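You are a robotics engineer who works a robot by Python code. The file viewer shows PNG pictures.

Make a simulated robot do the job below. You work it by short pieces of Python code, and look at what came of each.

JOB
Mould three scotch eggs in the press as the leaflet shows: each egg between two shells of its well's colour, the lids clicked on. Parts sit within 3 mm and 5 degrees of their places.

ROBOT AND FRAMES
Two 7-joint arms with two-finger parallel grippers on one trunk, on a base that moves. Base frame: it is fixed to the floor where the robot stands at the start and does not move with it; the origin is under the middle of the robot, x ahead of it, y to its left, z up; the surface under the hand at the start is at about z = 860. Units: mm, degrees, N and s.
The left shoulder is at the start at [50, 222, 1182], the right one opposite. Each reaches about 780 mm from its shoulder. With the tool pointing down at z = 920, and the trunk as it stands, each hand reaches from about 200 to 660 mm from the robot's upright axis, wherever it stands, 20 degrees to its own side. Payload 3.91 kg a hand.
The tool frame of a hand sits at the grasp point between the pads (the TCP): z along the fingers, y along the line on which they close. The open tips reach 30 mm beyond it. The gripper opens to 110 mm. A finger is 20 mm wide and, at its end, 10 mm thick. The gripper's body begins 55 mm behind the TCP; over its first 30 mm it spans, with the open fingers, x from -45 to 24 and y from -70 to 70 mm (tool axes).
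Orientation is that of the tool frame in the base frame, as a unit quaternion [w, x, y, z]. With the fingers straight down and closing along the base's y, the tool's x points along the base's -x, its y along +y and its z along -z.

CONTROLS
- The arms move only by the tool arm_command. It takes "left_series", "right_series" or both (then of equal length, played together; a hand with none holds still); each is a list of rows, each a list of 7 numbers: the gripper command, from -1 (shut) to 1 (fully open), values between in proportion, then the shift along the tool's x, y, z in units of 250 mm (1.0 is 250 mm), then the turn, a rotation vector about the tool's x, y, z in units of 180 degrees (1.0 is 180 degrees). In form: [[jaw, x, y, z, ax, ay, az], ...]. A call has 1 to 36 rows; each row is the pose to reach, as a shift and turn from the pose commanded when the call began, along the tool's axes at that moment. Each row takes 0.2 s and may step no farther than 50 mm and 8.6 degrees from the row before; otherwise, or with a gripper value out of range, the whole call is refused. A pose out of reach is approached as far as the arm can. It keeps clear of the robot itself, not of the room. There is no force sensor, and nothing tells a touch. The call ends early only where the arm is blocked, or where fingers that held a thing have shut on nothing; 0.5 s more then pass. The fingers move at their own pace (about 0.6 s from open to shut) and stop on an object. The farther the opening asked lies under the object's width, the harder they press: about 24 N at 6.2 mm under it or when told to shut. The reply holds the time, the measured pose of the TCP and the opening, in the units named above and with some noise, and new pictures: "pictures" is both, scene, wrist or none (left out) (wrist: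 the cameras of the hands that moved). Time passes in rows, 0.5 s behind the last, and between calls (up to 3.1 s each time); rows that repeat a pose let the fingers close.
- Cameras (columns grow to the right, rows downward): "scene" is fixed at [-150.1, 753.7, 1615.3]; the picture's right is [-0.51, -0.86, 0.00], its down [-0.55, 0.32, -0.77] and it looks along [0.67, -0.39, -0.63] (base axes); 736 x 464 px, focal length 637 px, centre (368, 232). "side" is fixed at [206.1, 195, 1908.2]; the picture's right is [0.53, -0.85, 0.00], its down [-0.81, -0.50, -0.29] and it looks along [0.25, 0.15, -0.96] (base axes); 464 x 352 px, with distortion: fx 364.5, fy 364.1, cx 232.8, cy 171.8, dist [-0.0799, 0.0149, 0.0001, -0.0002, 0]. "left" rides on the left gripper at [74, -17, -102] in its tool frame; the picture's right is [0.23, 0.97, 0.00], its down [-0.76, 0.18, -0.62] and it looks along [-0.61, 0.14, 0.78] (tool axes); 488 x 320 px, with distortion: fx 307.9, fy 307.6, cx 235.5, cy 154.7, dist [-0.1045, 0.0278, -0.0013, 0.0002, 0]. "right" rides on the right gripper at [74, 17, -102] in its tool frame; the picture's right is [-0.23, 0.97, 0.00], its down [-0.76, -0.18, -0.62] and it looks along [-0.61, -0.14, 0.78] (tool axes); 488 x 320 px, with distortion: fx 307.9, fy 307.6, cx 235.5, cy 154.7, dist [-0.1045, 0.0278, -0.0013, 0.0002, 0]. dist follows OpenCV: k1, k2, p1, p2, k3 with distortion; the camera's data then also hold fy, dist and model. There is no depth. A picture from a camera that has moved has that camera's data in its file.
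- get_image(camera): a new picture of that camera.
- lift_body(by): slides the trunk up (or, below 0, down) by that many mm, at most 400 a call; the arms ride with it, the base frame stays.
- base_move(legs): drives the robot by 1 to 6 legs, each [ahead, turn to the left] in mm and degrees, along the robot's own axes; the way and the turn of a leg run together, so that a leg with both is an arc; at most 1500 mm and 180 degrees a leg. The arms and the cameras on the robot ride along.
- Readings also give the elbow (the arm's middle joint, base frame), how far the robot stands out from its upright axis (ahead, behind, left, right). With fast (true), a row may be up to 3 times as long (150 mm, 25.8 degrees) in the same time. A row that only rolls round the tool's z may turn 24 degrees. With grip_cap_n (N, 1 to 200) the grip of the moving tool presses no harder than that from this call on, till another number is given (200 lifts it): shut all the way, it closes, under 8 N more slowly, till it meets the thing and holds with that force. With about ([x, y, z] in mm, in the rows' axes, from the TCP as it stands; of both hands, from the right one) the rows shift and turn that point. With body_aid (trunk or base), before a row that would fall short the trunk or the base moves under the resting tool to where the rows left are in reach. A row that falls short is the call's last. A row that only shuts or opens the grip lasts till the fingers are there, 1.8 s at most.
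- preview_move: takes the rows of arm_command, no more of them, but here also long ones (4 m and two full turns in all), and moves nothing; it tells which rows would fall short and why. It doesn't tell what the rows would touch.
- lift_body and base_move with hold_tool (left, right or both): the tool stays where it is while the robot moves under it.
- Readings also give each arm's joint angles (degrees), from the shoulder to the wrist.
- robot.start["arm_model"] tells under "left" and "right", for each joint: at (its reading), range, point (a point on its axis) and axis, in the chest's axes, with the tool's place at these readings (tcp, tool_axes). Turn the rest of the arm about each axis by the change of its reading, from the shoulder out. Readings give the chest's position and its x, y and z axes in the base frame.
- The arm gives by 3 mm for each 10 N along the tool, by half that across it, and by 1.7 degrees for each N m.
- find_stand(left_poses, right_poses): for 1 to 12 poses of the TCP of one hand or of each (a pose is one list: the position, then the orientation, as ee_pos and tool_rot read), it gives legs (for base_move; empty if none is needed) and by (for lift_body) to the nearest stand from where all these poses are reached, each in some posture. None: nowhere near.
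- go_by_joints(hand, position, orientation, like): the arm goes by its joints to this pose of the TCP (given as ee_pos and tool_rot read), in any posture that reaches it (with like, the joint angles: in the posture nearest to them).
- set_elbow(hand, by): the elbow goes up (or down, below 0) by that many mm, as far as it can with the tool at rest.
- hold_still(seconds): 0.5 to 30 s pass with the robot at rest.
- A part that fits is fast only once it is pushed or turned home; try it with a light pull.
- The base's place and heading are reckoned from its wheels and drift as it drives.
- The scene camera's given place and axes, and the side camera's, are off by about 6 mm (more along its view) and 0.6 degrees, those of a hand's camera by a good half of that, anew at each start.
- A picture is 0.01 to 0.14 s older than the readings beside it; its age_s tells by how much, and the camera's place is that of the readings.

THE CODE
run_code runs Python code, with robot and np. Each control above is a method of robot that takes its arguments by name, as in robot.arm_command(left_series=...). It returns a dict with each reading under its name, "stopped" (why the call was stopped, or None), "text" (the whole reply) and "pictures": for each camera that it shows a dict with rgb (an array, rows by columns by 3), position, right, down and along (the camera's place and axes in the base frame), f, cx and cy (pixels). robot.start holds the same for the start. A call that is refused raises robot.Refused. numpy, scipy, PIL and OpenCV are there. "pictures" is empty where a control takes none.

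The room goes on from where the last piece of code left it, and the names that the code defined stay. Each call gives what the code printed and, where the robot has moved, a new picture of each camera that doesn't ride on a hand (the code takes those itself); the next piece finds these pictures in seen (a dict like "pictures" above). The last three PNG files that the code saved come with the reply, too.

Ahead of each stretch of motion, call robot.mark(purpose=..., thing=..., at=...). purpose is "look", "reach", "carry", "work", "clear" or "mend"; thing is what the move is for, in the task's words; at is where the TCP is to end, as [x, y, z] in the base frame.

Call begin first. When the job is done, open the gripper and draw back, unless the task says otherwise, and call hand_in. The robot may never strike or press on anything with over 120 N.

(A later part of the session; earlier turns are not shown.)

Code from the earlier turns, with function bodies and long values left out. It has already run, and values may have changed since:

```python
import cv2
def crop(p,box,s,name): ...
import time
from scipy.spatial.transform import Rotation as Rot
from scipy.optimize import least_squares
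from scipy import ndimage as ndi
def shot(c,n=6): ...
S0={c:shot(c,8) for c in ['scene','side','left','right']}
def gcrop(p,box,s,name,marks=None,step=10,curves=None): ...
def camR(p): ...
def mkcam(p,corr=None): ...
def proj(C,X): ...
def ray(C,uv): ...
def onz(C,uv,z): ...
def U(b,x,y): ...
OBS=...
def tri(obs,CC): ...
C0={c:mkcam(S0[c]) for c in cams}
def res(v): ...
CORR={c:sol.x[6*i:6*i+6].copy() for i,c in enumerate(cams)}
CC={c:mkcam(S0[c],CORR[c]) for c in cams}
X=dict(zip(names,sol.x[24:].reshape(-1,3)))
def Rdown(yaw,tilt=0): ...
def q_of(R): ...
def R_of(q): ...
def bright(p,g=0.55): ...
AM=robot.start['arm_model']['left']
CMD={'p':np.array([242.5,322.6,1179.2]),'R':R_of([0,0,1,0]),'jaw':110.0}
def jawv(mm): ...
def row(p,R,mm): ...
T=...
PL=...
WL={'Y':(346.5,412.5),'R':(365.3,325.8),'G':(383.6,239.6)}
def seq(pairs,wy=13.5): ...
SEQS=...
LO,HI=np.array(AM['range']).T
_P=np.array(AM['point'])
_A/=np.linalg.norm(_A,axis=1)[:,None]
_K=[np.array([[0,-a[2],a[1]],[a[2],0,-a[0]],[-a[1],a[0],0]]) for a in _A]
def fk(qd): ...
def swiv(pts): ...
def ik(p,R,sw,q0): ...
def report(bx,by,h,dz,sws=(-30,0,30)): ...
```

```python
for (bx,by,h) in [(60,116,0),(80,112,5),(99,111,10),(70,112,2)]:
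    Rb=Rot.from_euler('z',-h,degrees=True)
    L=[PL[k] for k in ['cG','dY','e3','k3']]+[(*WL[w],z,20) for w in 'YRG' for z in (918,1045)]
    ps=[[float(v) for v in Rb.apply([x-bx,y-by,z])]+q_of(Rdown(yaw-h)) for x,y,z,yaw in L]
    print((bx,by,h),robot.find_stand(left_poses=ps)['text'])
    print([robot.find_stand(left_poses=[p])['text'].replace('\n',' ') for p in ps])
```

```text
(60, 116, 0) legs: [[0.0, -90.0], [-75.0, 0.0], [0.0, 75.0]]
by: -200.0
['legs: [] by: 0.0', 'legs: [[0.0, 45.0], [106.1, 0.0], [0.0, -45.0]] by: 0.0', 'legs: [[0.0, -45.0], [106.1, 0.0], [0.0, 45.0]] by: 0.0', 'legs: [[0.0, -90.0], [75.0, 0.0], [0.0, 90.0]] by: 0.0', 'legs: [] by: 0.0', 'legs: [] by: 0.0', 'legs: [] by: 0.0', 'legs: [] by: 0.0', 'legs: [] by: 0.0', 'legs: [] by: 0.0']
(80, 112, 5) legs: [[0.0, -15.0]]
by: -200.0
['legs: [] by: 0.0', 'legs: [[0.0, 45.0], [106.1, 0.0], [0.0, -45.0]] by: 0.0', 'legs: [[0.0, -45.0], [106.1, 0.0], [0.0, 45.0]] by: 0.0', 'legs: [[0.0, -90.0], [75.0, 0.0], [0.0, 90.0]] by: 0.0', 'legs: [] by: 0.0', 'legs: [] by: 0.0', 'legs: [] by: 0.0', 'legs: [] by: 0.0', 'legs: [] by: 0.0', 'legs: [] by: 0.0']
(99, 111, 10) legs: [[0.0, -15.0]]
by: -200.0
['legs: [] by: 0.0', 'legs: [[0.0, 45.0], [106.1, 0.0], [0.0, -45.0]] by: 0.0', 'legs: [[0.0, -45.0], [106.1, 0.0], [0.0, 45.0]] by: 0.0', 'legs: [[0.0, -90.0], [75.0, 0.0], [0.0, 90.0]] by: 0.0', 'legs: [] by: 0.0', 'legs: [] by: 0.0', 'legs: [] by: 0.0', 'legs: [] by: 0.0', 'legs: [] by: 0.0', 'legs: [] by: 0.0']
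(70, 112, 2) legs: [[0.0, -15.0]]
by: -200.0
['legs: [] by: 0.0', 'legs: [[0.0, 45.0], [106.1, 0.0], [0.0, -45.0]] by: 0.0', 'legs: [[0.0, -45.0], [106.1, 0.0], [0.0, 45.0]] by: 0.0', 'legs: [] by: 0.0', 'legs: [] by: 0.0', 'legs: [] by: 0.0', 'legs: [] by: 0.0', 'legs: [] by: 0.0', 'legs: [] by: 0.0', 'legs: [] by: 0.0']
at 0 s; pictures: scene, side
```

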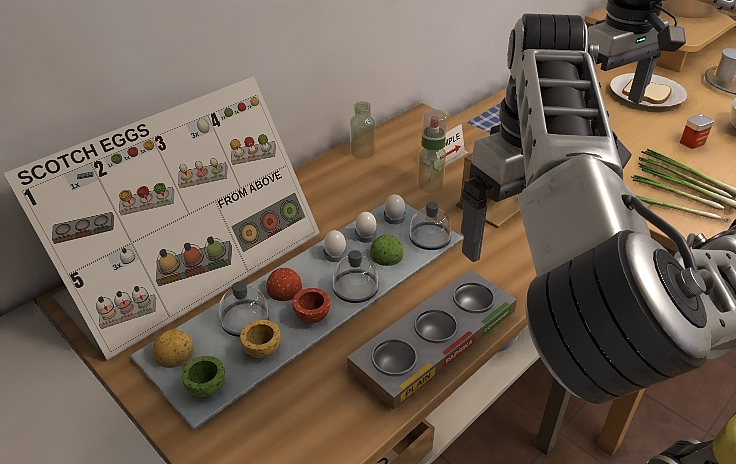

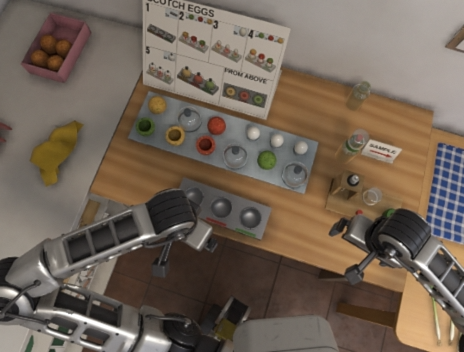

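```python
def circ(c,r,n=72):
    t=np.linspace(0,2*np.pi,n,endpoint=False);return np.array(c,float)+r*np.c_[np.cos(t),np.sin(t),0*t]
from scipy.spatial import ConvexHull
def sil(C,xy,prof,z0=0,n=90):
    P=np.vstack([proj(C,circ([xy[0],xy[1],z0+z],r,48)) for r,z in prof]);H=P[ConvexHull(P).vertices];H=np.vstack([H,H[:1]])
    s=np.r_[0,np.cumsum(np.linalg.norm(np.diff(H,axis=0),axis=1))];t=np.linspace(0,s[-1],n,endpoint=False)
    return np.c_[np.interp(t,s,H[:,0]),np.interp(t,s,H[:,1])]
def ell(a,b,h,sgn=1): return [(a*np.sqrt(max(0,1-(z/b)**2)),sgn*z) for z in h*np.sin(np.linspace(0,np.pi/2,14))]
def overlay(C):
    cv=[]
    for k in ['cY','cR','cG']: cv+=[sil(C,X[k],ell(29,37,35,-1),X[k][2]),proj(C,circ(X[k],29)),proj(C,circ(X[k],19.5,48))]
    for k in ['dY','dR','dG']: cv+=[sil(C,X[k],ell(29,37,35),863.3)]
    for k in ['e1','e2','e3']: cv+=[sil(C,X[k],ell(18.5,25,25)+ell(18.5,25,25,-1),X[k][2],60)]
    for k in ['k1','k2','k3']: cv+=[proj(C,circ(X[k],11,24)),proj(C,circ([X[k][0],X[k][1],863.3],38))]
    for k in ['wY','wR','wG']: cv+=[proj(C,circ(X[k],32.5)),proj(C,circ(X[k],30.5))]
    return cv
gcrop(S0['scene'],(140,255,340,410),7.5,'a.png',curves=overlay(CC['scene']))
gcrop(S0['scene'],(305,180,505,350),7.5,'b.png',curves=overlay(CC['scene']))
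tp=np.array([242.5,322.6,1179.2]);tR=R_of([0,0,1,0])
fp=np.array([[x,y,z] for x in(-10,10) for y in(-55,55) for z in (30,0,-20)])
gcrop(bright(S0['left'],.7),(0,40,488,260),3.1,'c.png',marks=proj(CC['left'],tp+tR.apply(fp)),curves=[proj(C0['left'],tp+tR.apply(fp))],step=20)
```

```text
at 0 s; pictures: a.png, b.png, c.png
```

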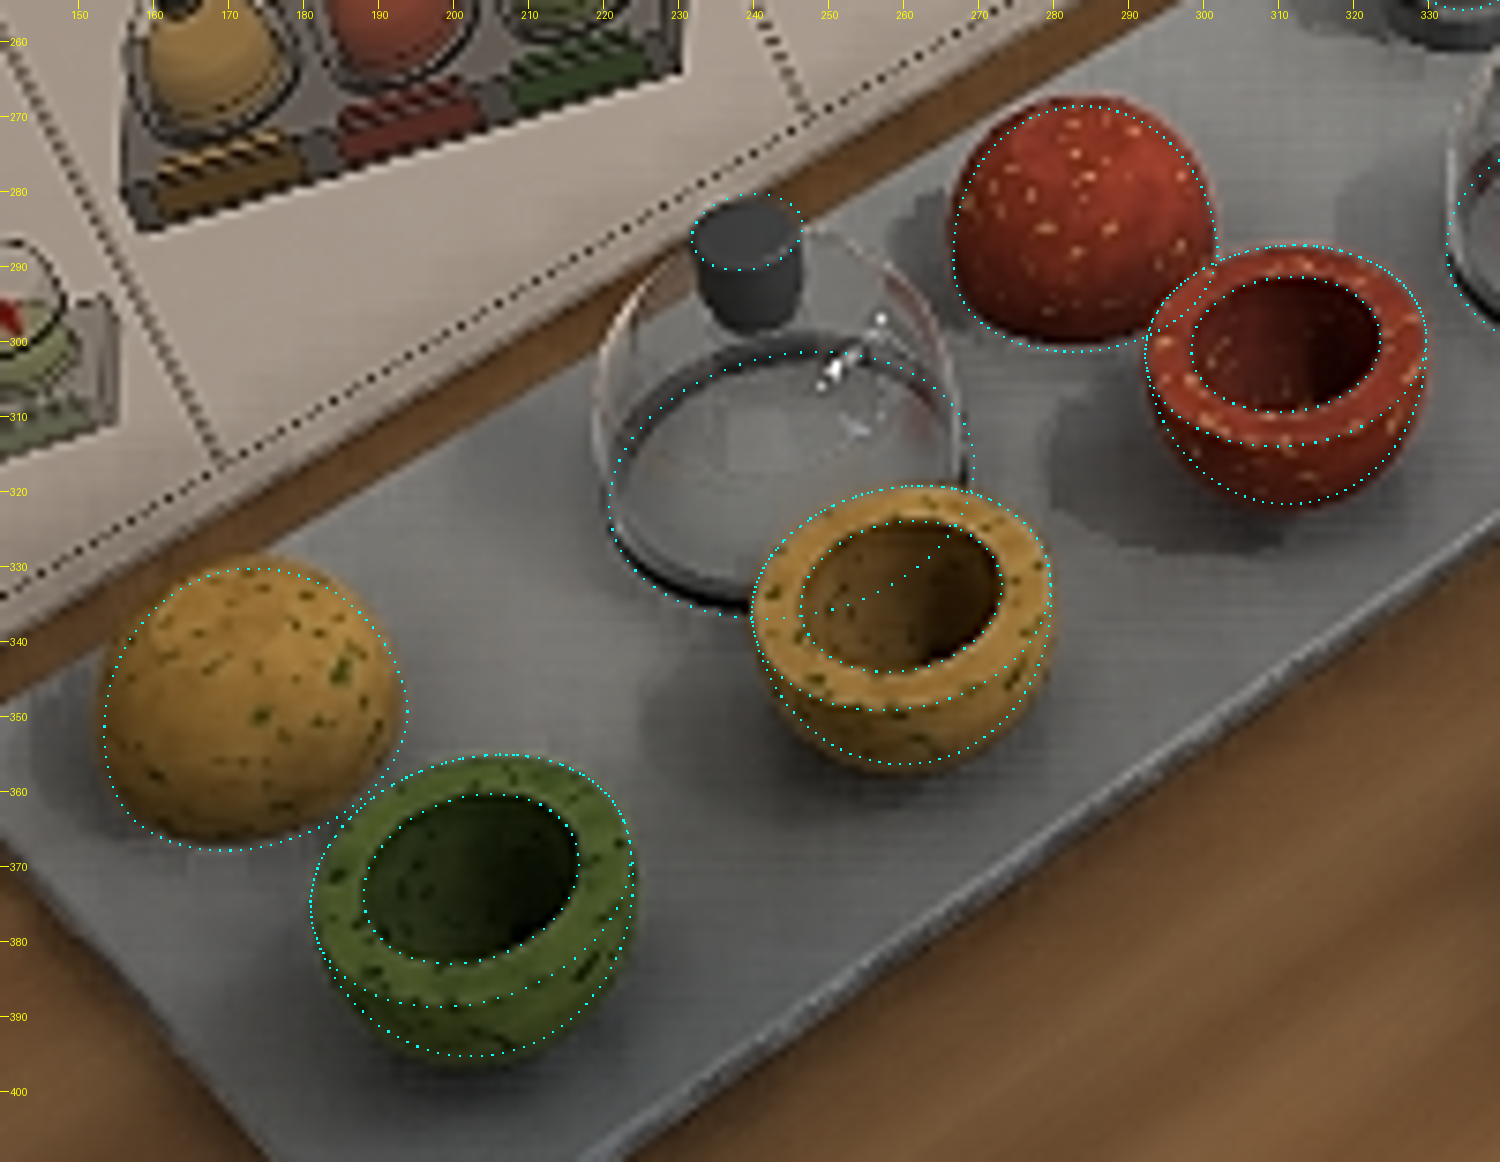

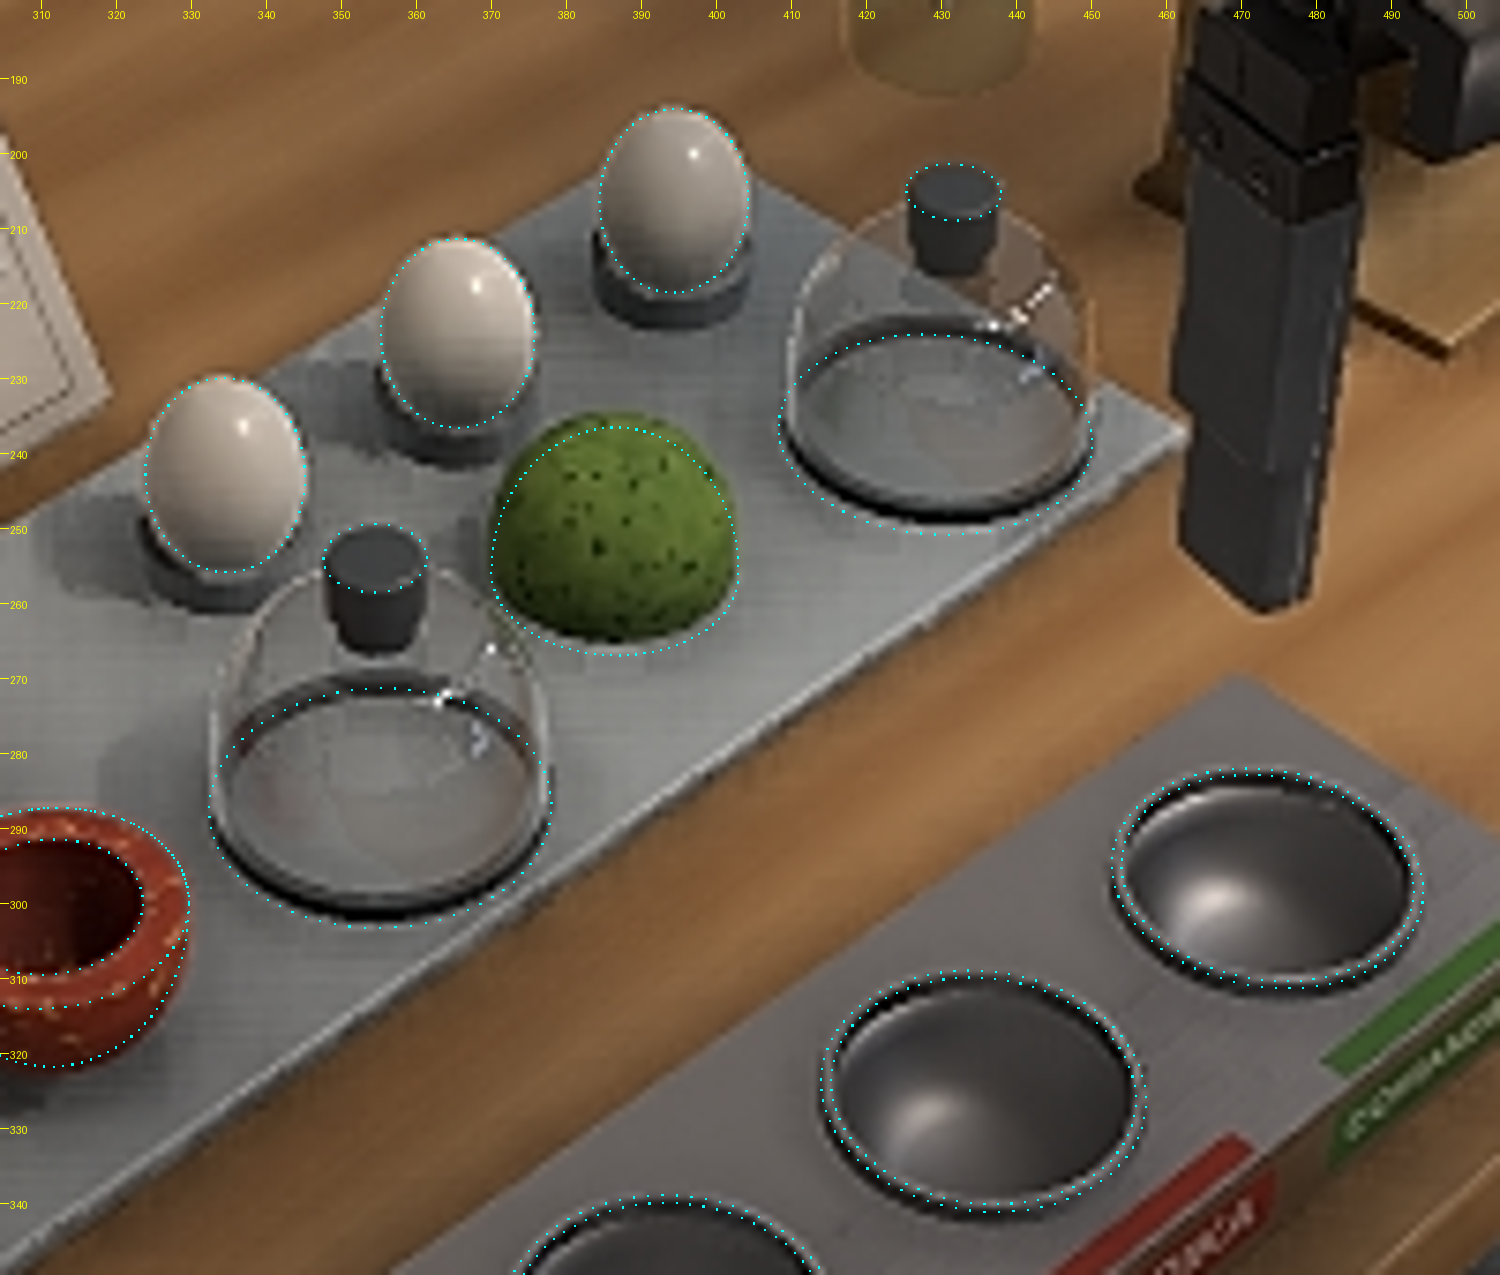

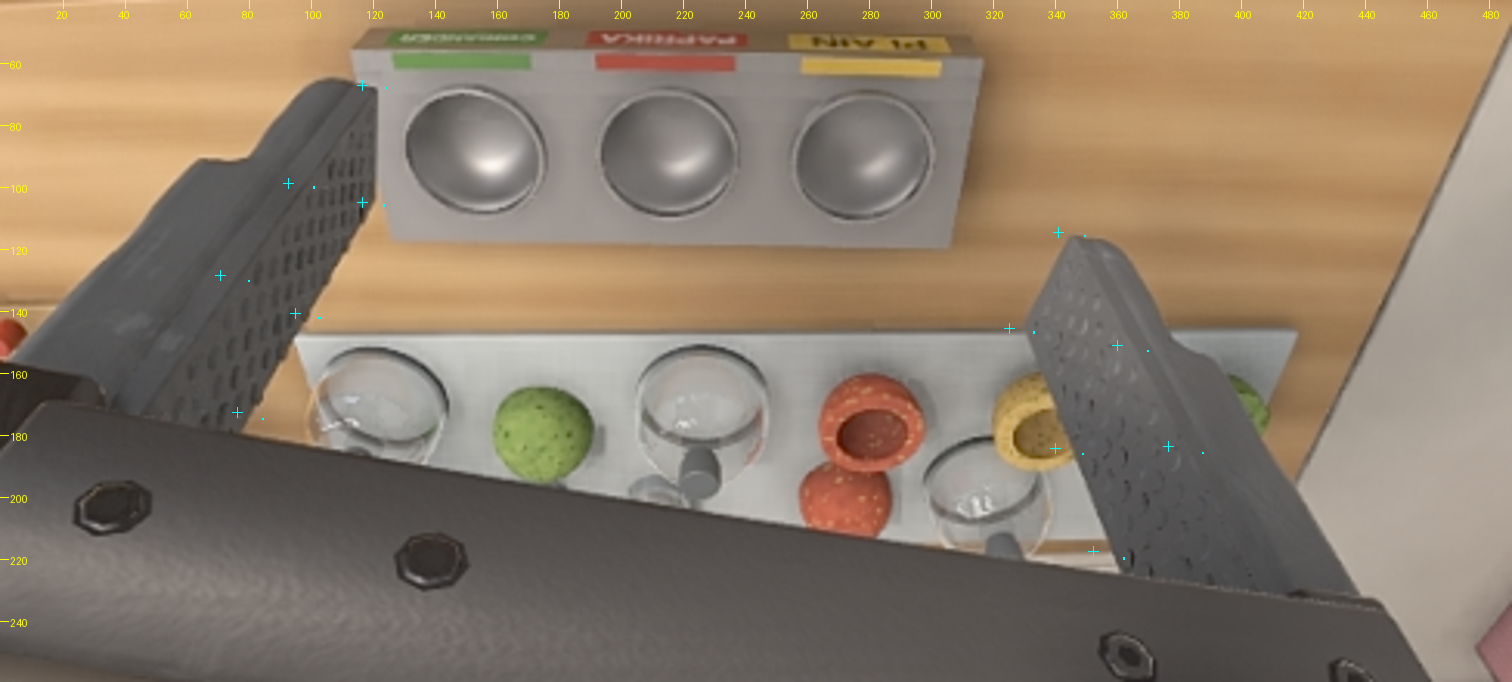

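```python
def ease(n): t=np.arange(1,n+1)/n; return t*t*(3-2*t)
d=R_of([0,0,1,0]).inv().apply(np.array([350,-170,1174])-np.array([404,1.3,1174]))/250
rows=[[1.0]+[float(v) for v in d*s]+[0,0,0] for s in ease(7)]
pv=robot.preview_move(right_series=rows)['text'];print(pv)
if 'fall short' not in pv:
    robot.mark(purpose='clear',thing='room over the press (idle right hand aside)',at=[350,-170,1174])
    r=robot.arm_command(right_series=rows);print(r['stopped'],r['right_ee_pos'])
    robot.mark(purpose='reach',thing='yellow lower shell',at=[477,563,921])
    r=robot.base_move(legs=[[0,57.5],[134,0],[0,-55.5]]);print(r['text'])
    V1=shot('left',4);print(V1['position'],camR(V1))
    gcrop(V1,(0,0,488,320),3,'a.png',step=20)
```

```text
every row is in reach
None [349.7, -170.7, 1173.4]
time: 8.3
left_ee_pos: [302.6, 446.0, 1179.4]
left_tool_rot: [0.0, -0.019, 1.0, 0.0]
left_opening: 110.1
left_joint angles: [25.3, 119.4, 6.2, 129.3, -47.9, 96.5, -143.3]
left_elbow: [61.7, 594.6, 1323.1]
right_ee_pos: [429.8, -40.4, 1174.4]
right_tool_rot: [0.0, -0.019, 1.0, 0.001]
right_opening: 109.8
right_joint angles: [114.5, 46.6, -82.0, 113.6, -63.3, 106.0, -108.0]
right_elbow: [336.2, -302.6, 1273.9]
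trunk travel left (down, up): [-424.0, 59.0]
robot x, y, heading: [72.8, 111.7, 1.9]
stands out: [395.0, 293.0, 555.0, 487.0]
chest position: [72.9, 114.4, 1181.5]
chest axes: [[0.9993, 0.0384, 0.0001], [-0.0384, 0.9993, -0.0002], [-0.0001, 0.0002, 1.0]]
[ 228.5  424.8 1280.8] [[-0.27  0.75  0.6 ]
 [ 0.96  0.21  0.17]
 [ 0.    0.62 -0.78]]
at 8 s; pictures: scene, side, a.png
```

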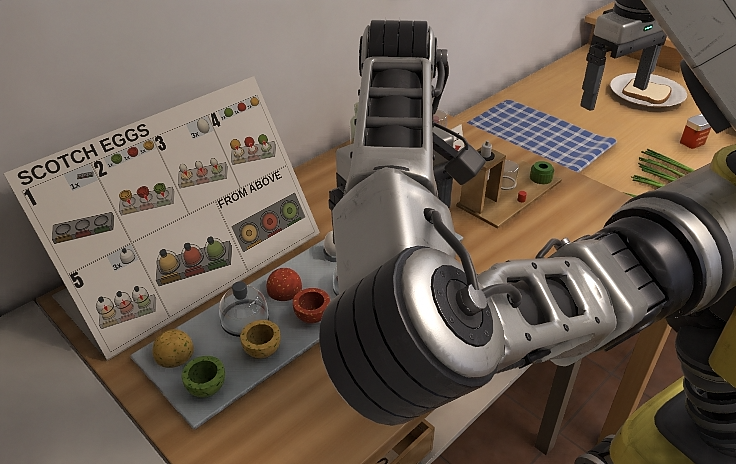

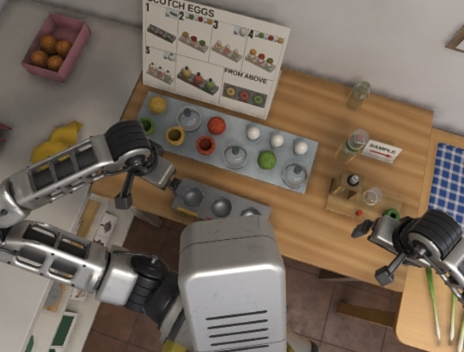

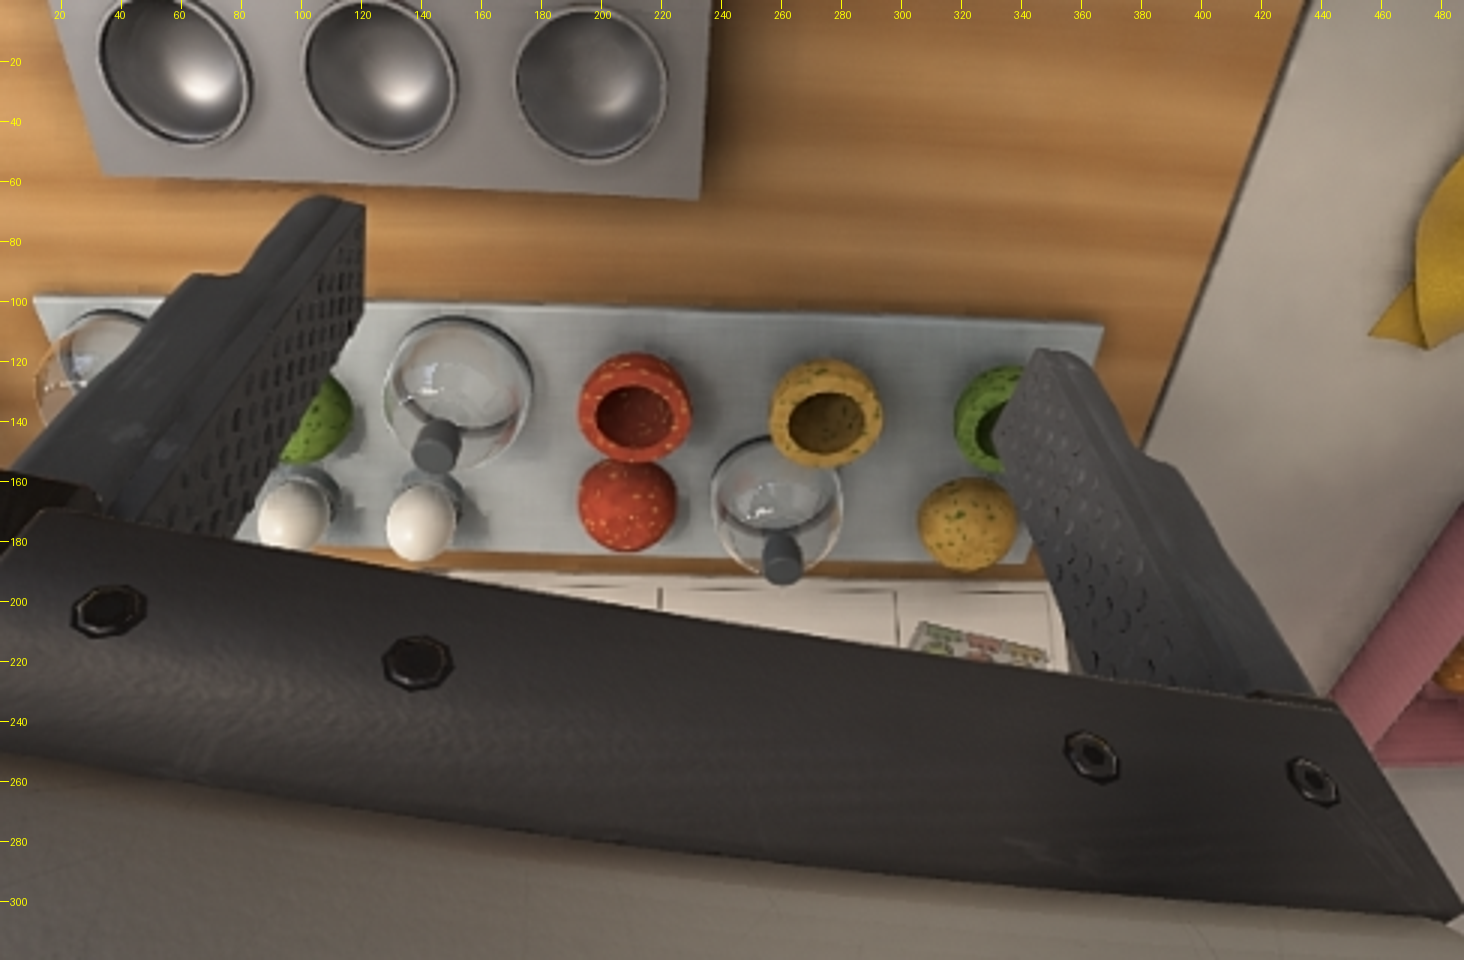

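```python
V1['tcp']=np.array(r['left_ee_pos']);V1['rot']=r['left_tool_rot']
S0['left']['tcp']=np.array(robot.start['left_ee_pos']);S0['left']['rot']=robot.start['left_tool_rot']
CH=np.array([72.9,114.4,1181.3]);RH=Rot.from_euler('z',2.2,degrees=True)
tgt=np.array([472,560,985.]);Rt=Rdown(20)
q1,c=ik(RH.inv().apply(tgt-CH),RH.inv()*Rt,-12,np.array([50,70,-40,90,-100,95,-145.]));print(q1,c)
q0=np.array(r['left_joint angles'])
for s in np.linspace(0,1,8):
    a,b,pts,_=fk(q0+(q1-q0)*s);print(CH+RH.apply(a),b[:,2],CH+RH.apply(pts[3]))
robot.mark(purpose='reach',thing='yellow lower shell',at=[477,563,921])
r=robot.go_by_joints(hand='left',position=tgt.tolist(),orientation=q_of(Rt),like=[float(v) for v in q1]);print(r['text'])
CMD.update(p=tgt.copy(),R=Rt)
def view(r,n=3):
    V=shot('left',n);V['tcp']=np.array(r['left_ee_pos']);V['rot']=r['left_tool_rot'];V['open']=r['left_opening'];V['cmd']=(CMD['p'].copy(),CMD['R']);V['q']=r['left_joint angles'];return V
V2=view(r)
for V in (S0['left'],V1,V2):
    Rr=R_of(V['rot']);print(Rr.inv().apply(V['position']-V['tcp']),np.degrees((Rr.inv()*Rot.from_matrix(camR(V))).as_rotvec()))
gcrop(V2,(0,0,488,320),3,'a.png',step=20)
```

```text
[  55.38   73.38  -48.91   96.22  -98.57   98.49 -143.43] 3.99999982755366e-12
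[ 302.41  445.97 1179.58] [ 0.  0. -1.] [  59.15  594.68 1323.57]
[ 327.98  477.55 1168.98] [ 0.06 -0.06 -1.  ] [  64.41  611.21 1291.07]
[ 352.44  506.85 1149.71] [ 0.09 -0.1  -0.99] [  75.01  623.74 1258.76]
[ 376.47  531.18 1122.76] [ 0.1  -0.12 -0.99] [  90.73  632.08 1227.75]
[ 400.46  548.75 1090.12] [ 0.1  -0.12 -0.99] [ 111.09  636.12 1199.07]
[ 424.44  558.93 1054.4 ] [ 0.07 -0.11 -0.99] [ 135.47  635.82 1173.65]
[ 448.31  562.2  1018.44] [ 0.04 -0.07 -1.  ] [ 163.05  631.23 1152.27]
[472. 560. 985.] [-0.  0. -1.] [ 192.89  622.47 1135.52]
time: 10.5
left_ee_pos: [471.5, 559.9, 984.9]
left_tool_rot: [0.002, -0.172, 0.985, -0.002]
left_opening: 110.1
left_joint angles: [53.6, 73.4, -47.1, 96.4, -98.9, 98.3, -143.8]
left_elbow: [192.0, 623.1, 1135.5]
right_ee_pos: [429.7, -40.6, 1174.4]
right_tool_rot: [0.0, -0.019, 1.0, 0.001]
right_opening: 109.8
right_joint angles: [114.4, 46.7, -82.0, 113.7, -63.4, 106.0, -107.9]
right_elbow: [337.3, -303.0, 1275.5]
trunk travel left (down, up): [-424.0, 59.0]
robot x, y, heading: [72.7, 111.7, 1.9]
stands out: [463.0, 293.0, 566.0, 487.0]
chest position: [72.4, 114.1, 1181.8]
chest axes: [[0.9993, 0.038, 0.0001], [-0.038, 0.9993, 0.0], [-0.0001, 0.0, 1.0]]
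[  74.   -18.8 -100.3] [-32.53 -25.75  73.72]
[  74.85  -18.37 -101.4 ] [-32.59 -25.78  73.7 ]
[  74.32  -17.37 -101.06] [-32.45 -25.69  73.63]
at 11 s; pictures: scene, side, a.png
```

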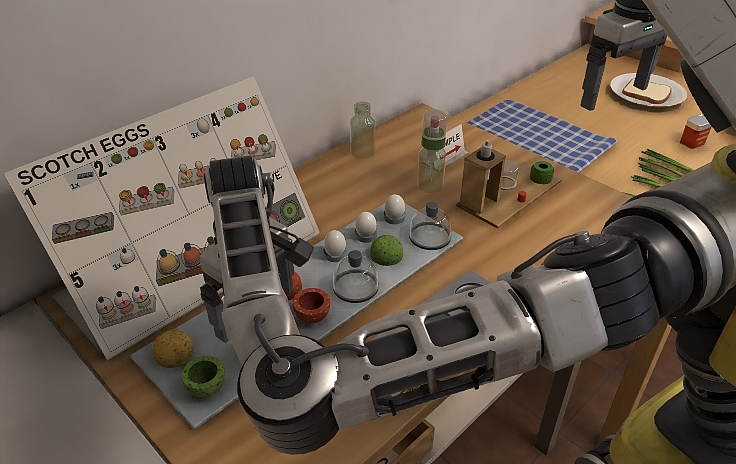

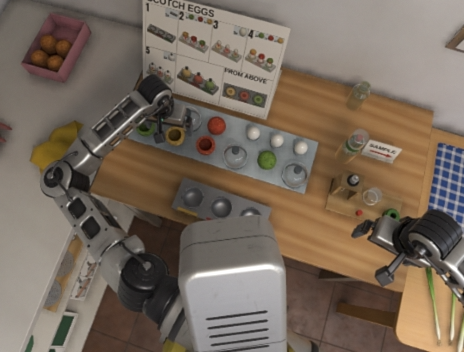

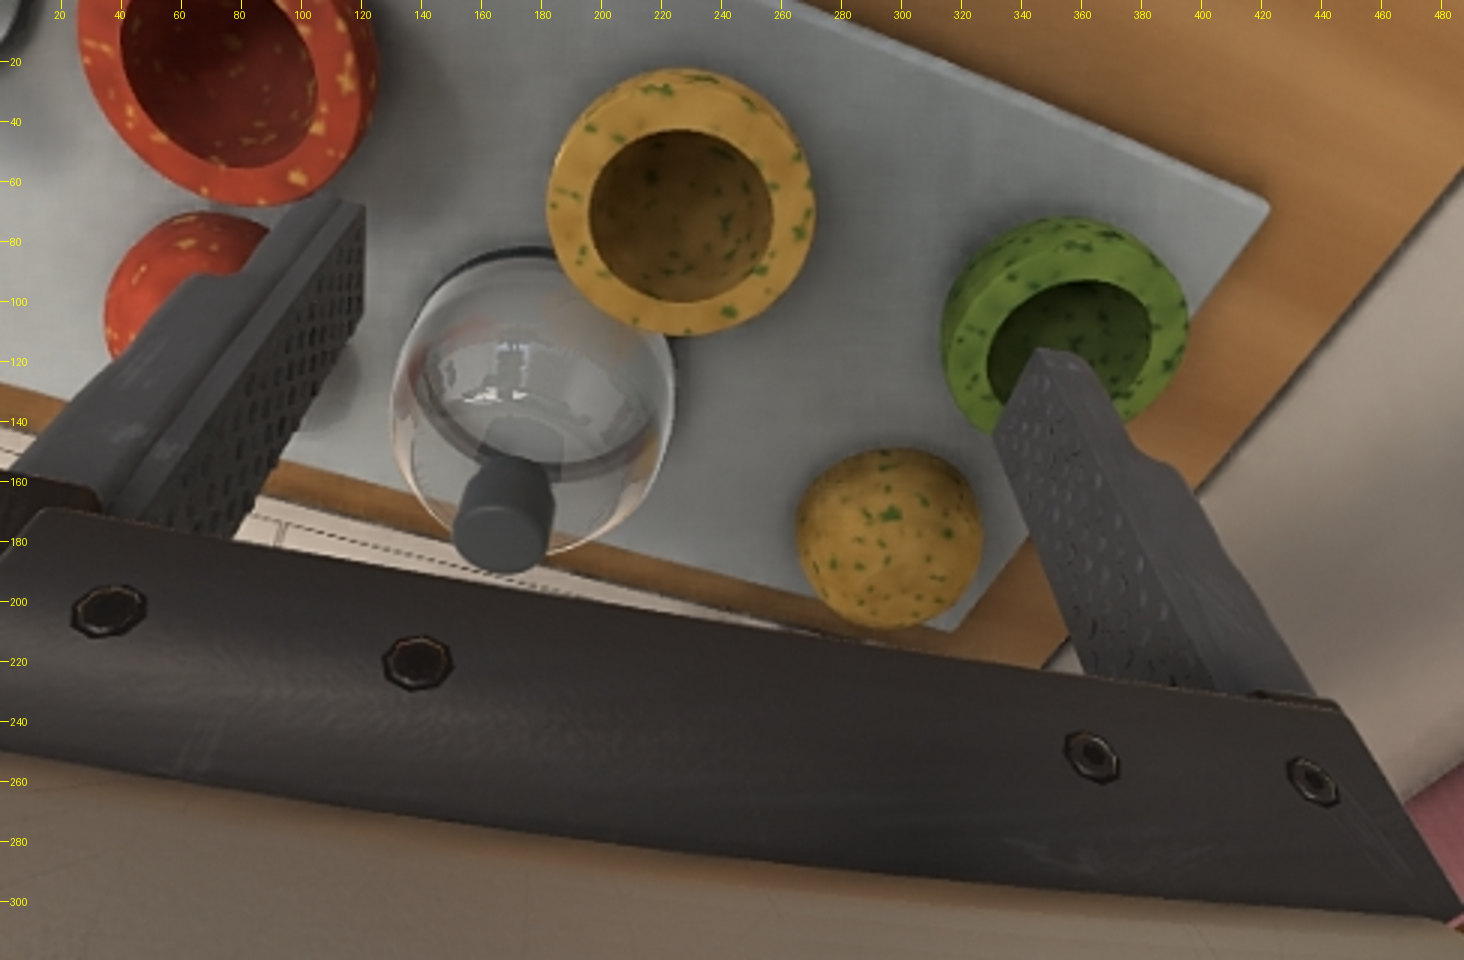

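```python
gcrop(bright(V2,.7),(85,55,145,125),12,'a.png',step=5)
gcrop(bright(V1,.7),(315,105,385,165),12,'b.png',step=5)
gcrop(bright(V2,.7),(120,10,340,220),6,'c.png')
```

```text
at 11 s; pictures: a.png, b.png, c.png
```

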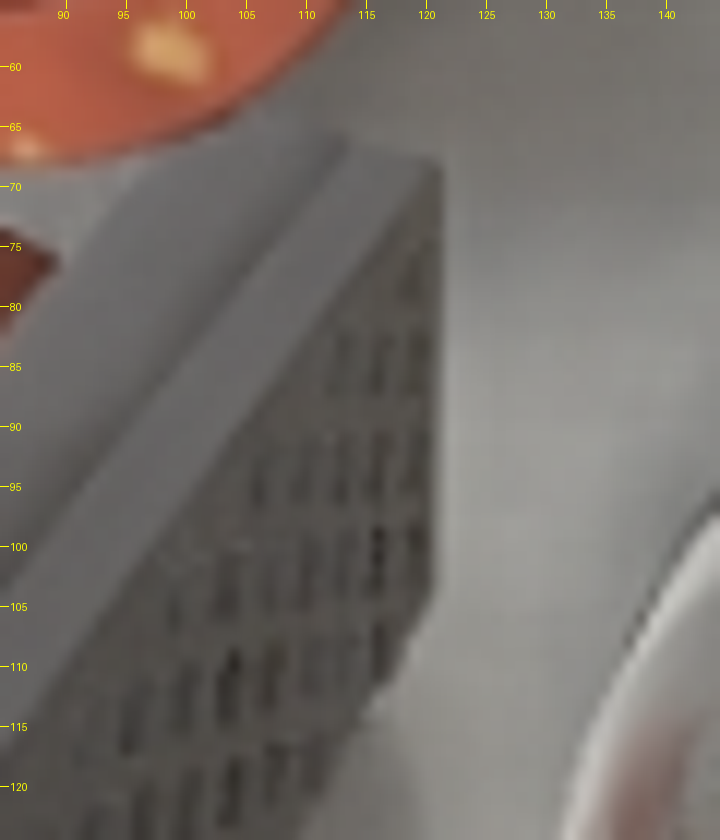

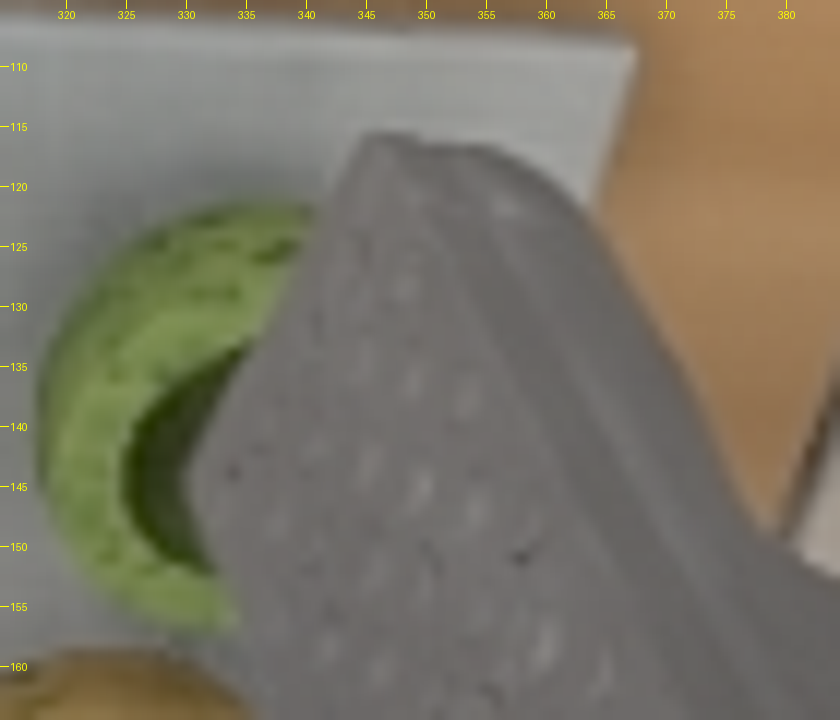

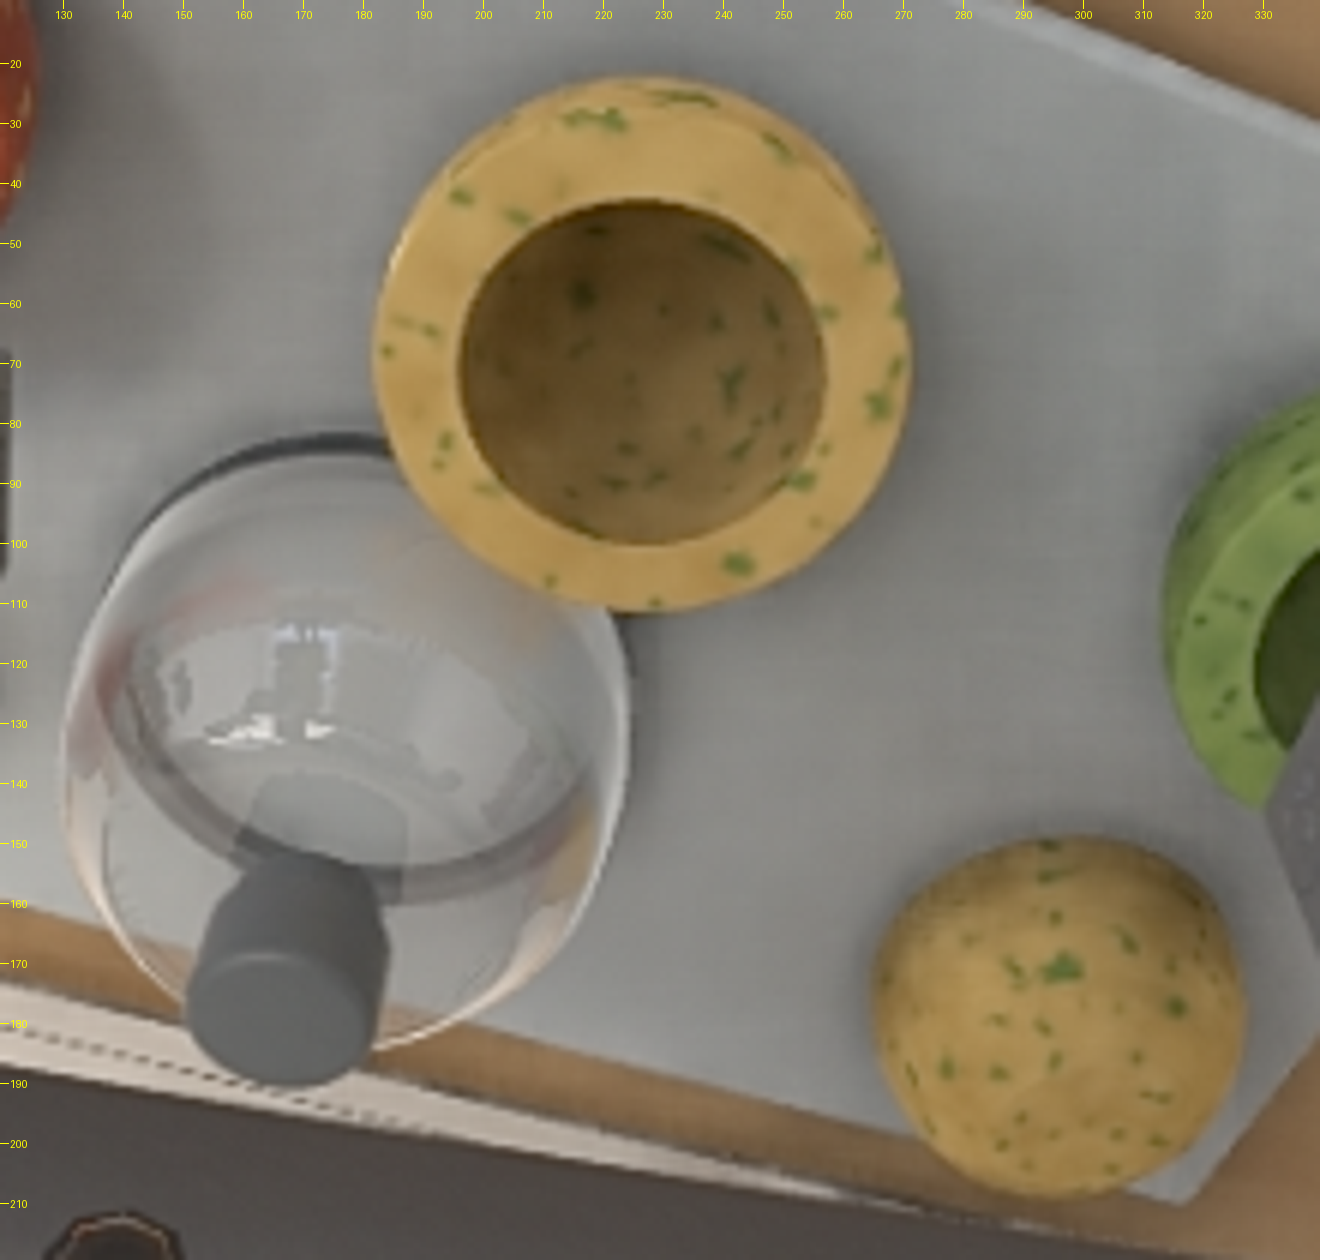

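```python
PAR={'hc':np.array([1.,0.3,-.5,0,0.1,0]),'sc':CORR['scene'].copy(),'sd':CORR['side'].copy(),'old':np.zeros(3),
 'zt':np.array([863.3]),'zp':np.array([886.1]),'zw':np.array([890.]),'zk':np.array([936.3]),'ze':np.array([890.6]),
 'shell':np.array([29.2,37,2.3,35.3,19.5]),'dome':np.array([29.2,37,2.3,35.3]),'egg':np.array([18.5,25,25.]),'rk':np.array([10.8]),'ring':np.array([31.5]),'fing':np.array([9.6,30.])}
for k in ['cY','cR','cG','dY','dR','dG','e1','e2','e3','k1','k2','k3','wY','wR','wG','PYF','PYB','PGF','PGB','sY','sR','sG','TNL','TFL','TNR','TFR']: PAR[k]=X[k][:2].copy()
PRI={'hc':(np.zeros(6),np.array([2,2,3,.25,.25,.25])),'sc':(np.zeros(6),np.array([6,6,8,.5,.5,.5])),'sd':(np.zeros(6),np.array([6,6,8,.5,.5,.5])),'old':(np.zeros(3),np.array([4,4,.6])),'fing':(np.array([10,30.]),np.array([.5,.4])),
 'shell':(PAR['shell'].copy(),np.array([2,3,1,3,2])),'dome':(PAR['dome'].copy(),np.array([2,3,1,3])),'egg':(PAR['egg'].copy(),np.array([2,1,1]))}
VIEWS={'scene':S0['scene'],'side':S0['side'],'v0':S0['left'],'v1':V1,'v2':V2}
def addview(n,V):
    VIEWS[n]=V;PAR['n'+n]=np.zeros(6);PRI['n'+n]=(np.zeros(6),np.array([.3,.3,.3,.06,.06,.06]))
for n in ['v0','v1','v2']: addview(n,VIEWS[n])
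def getcam(n,P=None):
    P=P or PAR
    if n=='scene': return mkcam(VIEWS[n],P['sc'])
    if n=='side': return mkcam(VIEWS[n],P['sd'])
    C=mkcam(VIEWS[n],P['hc']+P['n'+n])
    if n=='v0':
        Rz=Rot.from_euler('z',P['old'][2],degrees=True).as_matrix();C['R']=Rz@C['R'];C['c']=Rz@C['c']+np.r_[P['old'][:2],0]
    return C
def surf(P,kind,o,s,t):
    if kind=='in': r=P['shell'][4]+0*s;z=P['zt'][0]+P['shell'][3]+0*s
    elif kind=='cup': R,b,p,h=P['shell'][:4];d=h*np.sin(s*np.pi/2);r=R*np.sqrt(np.clip(1-(d/b)**p,1e-6,1));z=P['zt'][0]+h-d
    elif kind=='dome': R,b,p,h=P['dome'][:4];d=h*np.sin(s*np.pi/2);r=R*np.sqrt(np.clip(1-(d/b)**p,1e-6,1));z=P['zt'][0]+d
    elif kind=='egg': a=(s-.5)*np.pi;r=P['egg'][0]*np.cos(a);z=P['ze'][0]+np.where(a>0,P['egg'][1],P['egg'][2])*np.sin(a)
    elif kind=='knob': r=P['rk'][0]+0*s;z=P['zk'][0]+0*s
    elif kind=='ring': r=P['ring'][0]+0*s;z=P['zw'][0]+0*s
    return np.stack([P[o][0]+r*np.cos(t),P[o][1]+r*np.sin(t),z],-1)
KIND={'c':'cup','d':'dome','e':'egg'}
SG,TG=[a.ravel() for a in np.meshgrid(np.linspace(0,1,41),np.linspace(0,2*np.pi,120,endpoint=False))]
def assoc(C,pts,n=48):
    uv=proj(C,pts);a=np.linspace(0,2*np.pi,n,endpoint=False);N=np.c_[np.cos(a),np.sin(a)];i=np.argmax(uv@N.T,0);return i,uv[i],N
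def edges(V,uv,N,w,mode='grad'):
    ds=np.arange(-w-1,w+1.01,.25);Q=uv[:,None]+N[:,None]*ds[None,:,None];Tn=np.c_[-N[:,1],N[:,0]]
    I=np.mean([np.stack([ndi.map_coordinates(V['fl'][...,c],[Q[...,1]+k*Tn[:,1:2],Q[...,0]+k*Tn[:,0:1]],order=1,mode='nearest') for c in range(3)],-1) for k in(-.7,0,.7)],0)
    if mode=='ridge': G=-ndi.gaussian_filter1d(I.mean(-1),2.5,axis=1,order=2)*16
    elif mode=='up': G=ndi.gaussian_filter1d(I.mean(-1),2,axis=1,order=1)*4
    elif mode=='down': G=-ndi.gaussian_filter1d(I.mean(-1),2,axis=1,order=1)*4
    else: G=np.linalg.norm(ndi.gaussian_filter1d(I,2,axis=1,order=1),axis=-1)*4
    j=np.argmax(G[:,4:-4],1)+4;k=np.arange(len(uv));a,b,c=G[k,j-1],G[k,j],G[k,j+1]
    ok=(b>=a)&(b>=c)&(b>3);d=ds[j]+.25*np.clip(.5*(a-c)/(a-2*b+c-1e-9),-1,1)
    return uv+N*d[:,None],ok
def gmask(V):
    m=np.zeros((320,488),np.uint8);cv2.fillPoly(m,[np.array([[0,165],[488,233],[488,320],[0,320]])],1)
    C=toolcam();o=V.get('open',110)/2
    for sg in(-1,1):
        for zz,th in(((4,30.5),11),((-40,8),19)):
            p=proj(C,[[x,sg*y,z] for x in(-11,11) for y in(o-.7,o+th) for z in zz]);cv2.fillConvexPoly(m,cv2.convexHull(p.round().astype(np.int32)),1)
    return cv2.dilate(m,np.ones((5,5),np.uint8))
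MR=Rot.from_rotvec(np.radians([-32.53,-25.75,73.70])).as_matrix();MP=np.array([74.3,-18.2,-101.0])
def toolcam(P=None):
    p=dict(S0['left']);p.update(position=MP,right=MR[:,0],down=MR[:,1],along=MR[:,2]);return mkcam(p,(P or PAR)['hc'])
FEAT={}
def extract(vn,objs,w=3):
    V=VIEWS[vn];C=getcam(vn);H,W=V['rgb'].shape[:2];m0=gmask(V) if vn[0]=='v' else np.zeros((H,W),np.uint8)
    sils={}
    for o in objs:
        if o[0] in KIND:
            pts=surf(PAR,KIND[o[0]],o,SG,TG);Y=(pts.mean(0)-C['c'])@C['R']
            if Y[2]>0 and np.hypot(*Y[:2])/Y[2]<1.3: sils[o]=assoc(C,pts)[1]
    for o in objs:
        for kind in {'c':['in','cup'],'d':['dome'],'e':['egg'],'k':['knob'],'w':['ring']}[o[0]]:
            FEAT.pop((vn,o,kind),None)
            pts=surf(PAR,kind,o,SG,TG);Y=(pts.mean(0)-C['c'])@C['R']
            if Y[2]<0 or np.hypot(*Y[:2])/Y[2]>1.3 or (kind=='ring' and vn=='side'): continue
            i,uv,N=assoc(C,pts);q,ok=edges(V,uv,N,w,'ridge' if kind=='ring' else 'grad')
            m=m0.copy()
            for o2,s2_ in sils.items():
                if o2!=o and kind not in('in','knob') and np.linalg.norm(PAR[o2]-C['c'][:2])<np.linalg.norm(PAR[o]-C['c'][:2]): cv2.fillConvexPoly(m,(s2_+2*N).round().astype(np.int32),1)
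            ok&=(uv[:,0]>4)&(uv[:,0]<W-5)&(uv[:,1]>4)&(uv[:,1]<H-5)
            ok&=m[np.clip(uv[:,1].astype(int),0,H-1),np.clip(uv[:,0].astype(int),0,W-1)]==0
            if kind=='knob':
                c=pts.mean(0);up=proj(C,c+[0,0,1])-proj(C,c);ok&=N@up/np.linalg.norm(up)>-.1
            if ok.sum()>8: FEAT[(vn,o,kind)]=(SG[i][ok],TG[i][ok],N[ok],q[ok])
PTS=[(('v0' if c=='left' else c),n,np.array(uv)) for n in OBS if n[0] in 'PsT' for c,uv in OBS[n].items() if c!='right']
f3=(0,0,3)
PTS+=[('v1','PGB',U(f3,104,174)),('v1','PYB',U(f3,699,200)),('v1','TNR',U(f3,32,296)),('v1','TNL',(367.7,108.3)),('v2','TNL',U(f3,1270,208)),('v2','TFL',U((120,10,6),1187,1203))]
FPX=np.array([[121.4,67.8],[120.8,104],[344.8,115.2],[329.4,144.5]])
def resid(P,detail=False):
    Cs={n:getcam(n,P) for n in VIEWS};r={}
    for k,(m,s) in PRI.items(): r['pri',k]=(P[k]-m)/s
    for (vn,o,kind),(s,t,N,q) in FEAT.items():
        r[vn,o,kind]=((proj(Cs[vn],surf(P,kind,o,s,t))-q)*N).sum(1)/.6
    for vn,n,uv in PTS: r[vn,n]=(proj(Cs[vn],np.r_[P[n],P['zt'] if n[0]=='T' else P['zp']])-uv)/.5
    w,zt=P['fing'];r['fing']=(proj(toolcam(P),[[w,-55,zt],[-w,-55,zt],[w,55,zt],[-w,55,zt]])-FPX).ravel()/.7
    return r if detail else np.concatenate(list(r.values()))
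def solve(keys=None):
    keys=keys or list(PAR);ix=np.cumsum([0]+[len(PAR[k]) for k in keys])
    def un(v): P=dict(PAR);P.update({k:v[ix[i]:ix[i+1]] for i,k in enumerate(keys)});return P
    s=least_squares(lambda v:resid(un(v)),np.concatenate([PAR[k] for k in keys]),loss='soft_l1',f_scale=1.0,x_scale='jac',max_nfev=25)
    PAR.update(un(s.x));sd=np.sqrt(np.diag(np.linalg.pinv(s.jac.T@s.jac)));return s.cost,{k:sd[ix[i]:ix[i+1]] for i,k in enumerate(keys)}
ALL=['cY','cR','cG','dY','dR','dG','e1','e2','e3','k1','k2','k3','wY','wR','wG']
t=time.time()
for w in (4,2):
    for vn in VIEWS: extract(vn,ALL,w*(2 if vn=='v2' and w>2 else 1) if vn in('v1','v2') else 2.5 if w>2 else 1.5)
    c,SD=solve();print(c,time.time()-t)
for k in PAR: print(k,PAR[k],SD[k])
def show(vn,name,box=None,s=3):
    C=getcam(vn);V=VIEWS[vn];gcrop(V,box or (0,0,V['rgb'].shape[1],V['rgb'].shape[0]),s,name,curves=[proj(C,surf(PAR,k[2],k[1],f[0],f[1])) for k,f in FEAT.items() if k[0]==vn],step=20)
show('v2','a.png');show('v1','b.png');print(resid(PAR,True)['fing'])
```

```text
1803.4789601832897 4.922381401062012
351.7878258917061 8.483501195907593
hc [ 1.08  0.92 -0.76  0.12  0.11 -0.07] [0.32 0.41 0.58 0.1  0.09 0.11]
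sc [ 6.57 -0.87 17.16 -0.1   0.21  0.43] [1.94 1.98 1.38 0.12 0.13 0.1 ]
sd [-0.28  7.57 -4.    0.36  0.52 -0.01] [3.63 4.83 2.11 0.26 0.19 0.14]
old [ 0.74  1.55 -0.18] [1.   1.08 0.1 ]
zt [866.69] [0.94]
zp [888.51] [1.15]
zw [893.89] [1.04]
zk [936.9] [0.94]
ze [890.61] [1.36]
shell [28.51 35.55  3.26 33.55 19.8 ] [0.08 0.95 0.2  0.34 0.05]
dome [28.71 35.21  3.08 35.17] [0.13 0.67 0.2  2.75]
egg [18.2  26.02 28.27] [0.15 1.06 1.07]
rk [10.68] [0.13]
ring [31.08] [0.08]
fing [ 9.62 30.03] [0.21 0.4 ]
cY [478.14 558.53] [0.54 0.42]
cR [500.89 463.46] [0.62 0.43]
cG [455.34 653.51] [0.57 0.52]
dY [540.42 673.75] [0.71 0.63]
dR [579.21 475.41] [0.75 0.54]
dG [564.07 286.01] [0.97 0.63]
e1 [611.76 362.26] [1.02 0.64]
e2 [628.96 289.53] [1.14 0.74]
e3 [646.69 216.47] [1.29 0.87]
k1 [550.37 557.19] [0.74 0.51]
k2 [522.99 372.46] [0.81 0.52]
k3 [566.31 192.38] [1.18 0.83]
wY [347.92 408.9 ] [0.58 0.44]
wR [366.18 323.19] [0.72 0.53]
wG [384.47 237.48] [0.89 0.68]
PYF [291.35 445.54] [0.76 0.73]
PYB [384.53 465.67] [0.78 0.57]
PGF [347.2  180.98] [1.12 0.96]
PGB [440.6  201.11] [1.18 0.9 ]
sY [306.13 400.09] [0.8  0.71]
sR [324.37 314.12] [0.9  0.76]
sG [342.8  228.62] [1.05 0.88]
TNL [402.25 689.82] [0.72 0.7 ]
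TFL [568.95 730.66] [1.15 1.02]
TNR [532.3  140.84] [1.38 1.04]
TFR [702.27 179.9 ] [2.25 1.83]
nv0 [ 0.01  0.11 -0.13 -0.05  0.01  0.01] [0.3  0.32 0.32 0.07 0.06 0.06]
nv1 [ 0.13 -0.02  0.09  0.03 -0.   -0.09] [0.32 0.28 0.3  0.06 0.05 0.07]
nv2 [-0.1  -0.11  0.02  0.02  0.    0.02] [0.3  0.31 0.3  0.06 0.05 0.06]
[ 0.09 -0.29  0.04 -0.26 -0.07  0.12 -0.14  0.77]
at 11 s; pictures: a.png, b.png
```

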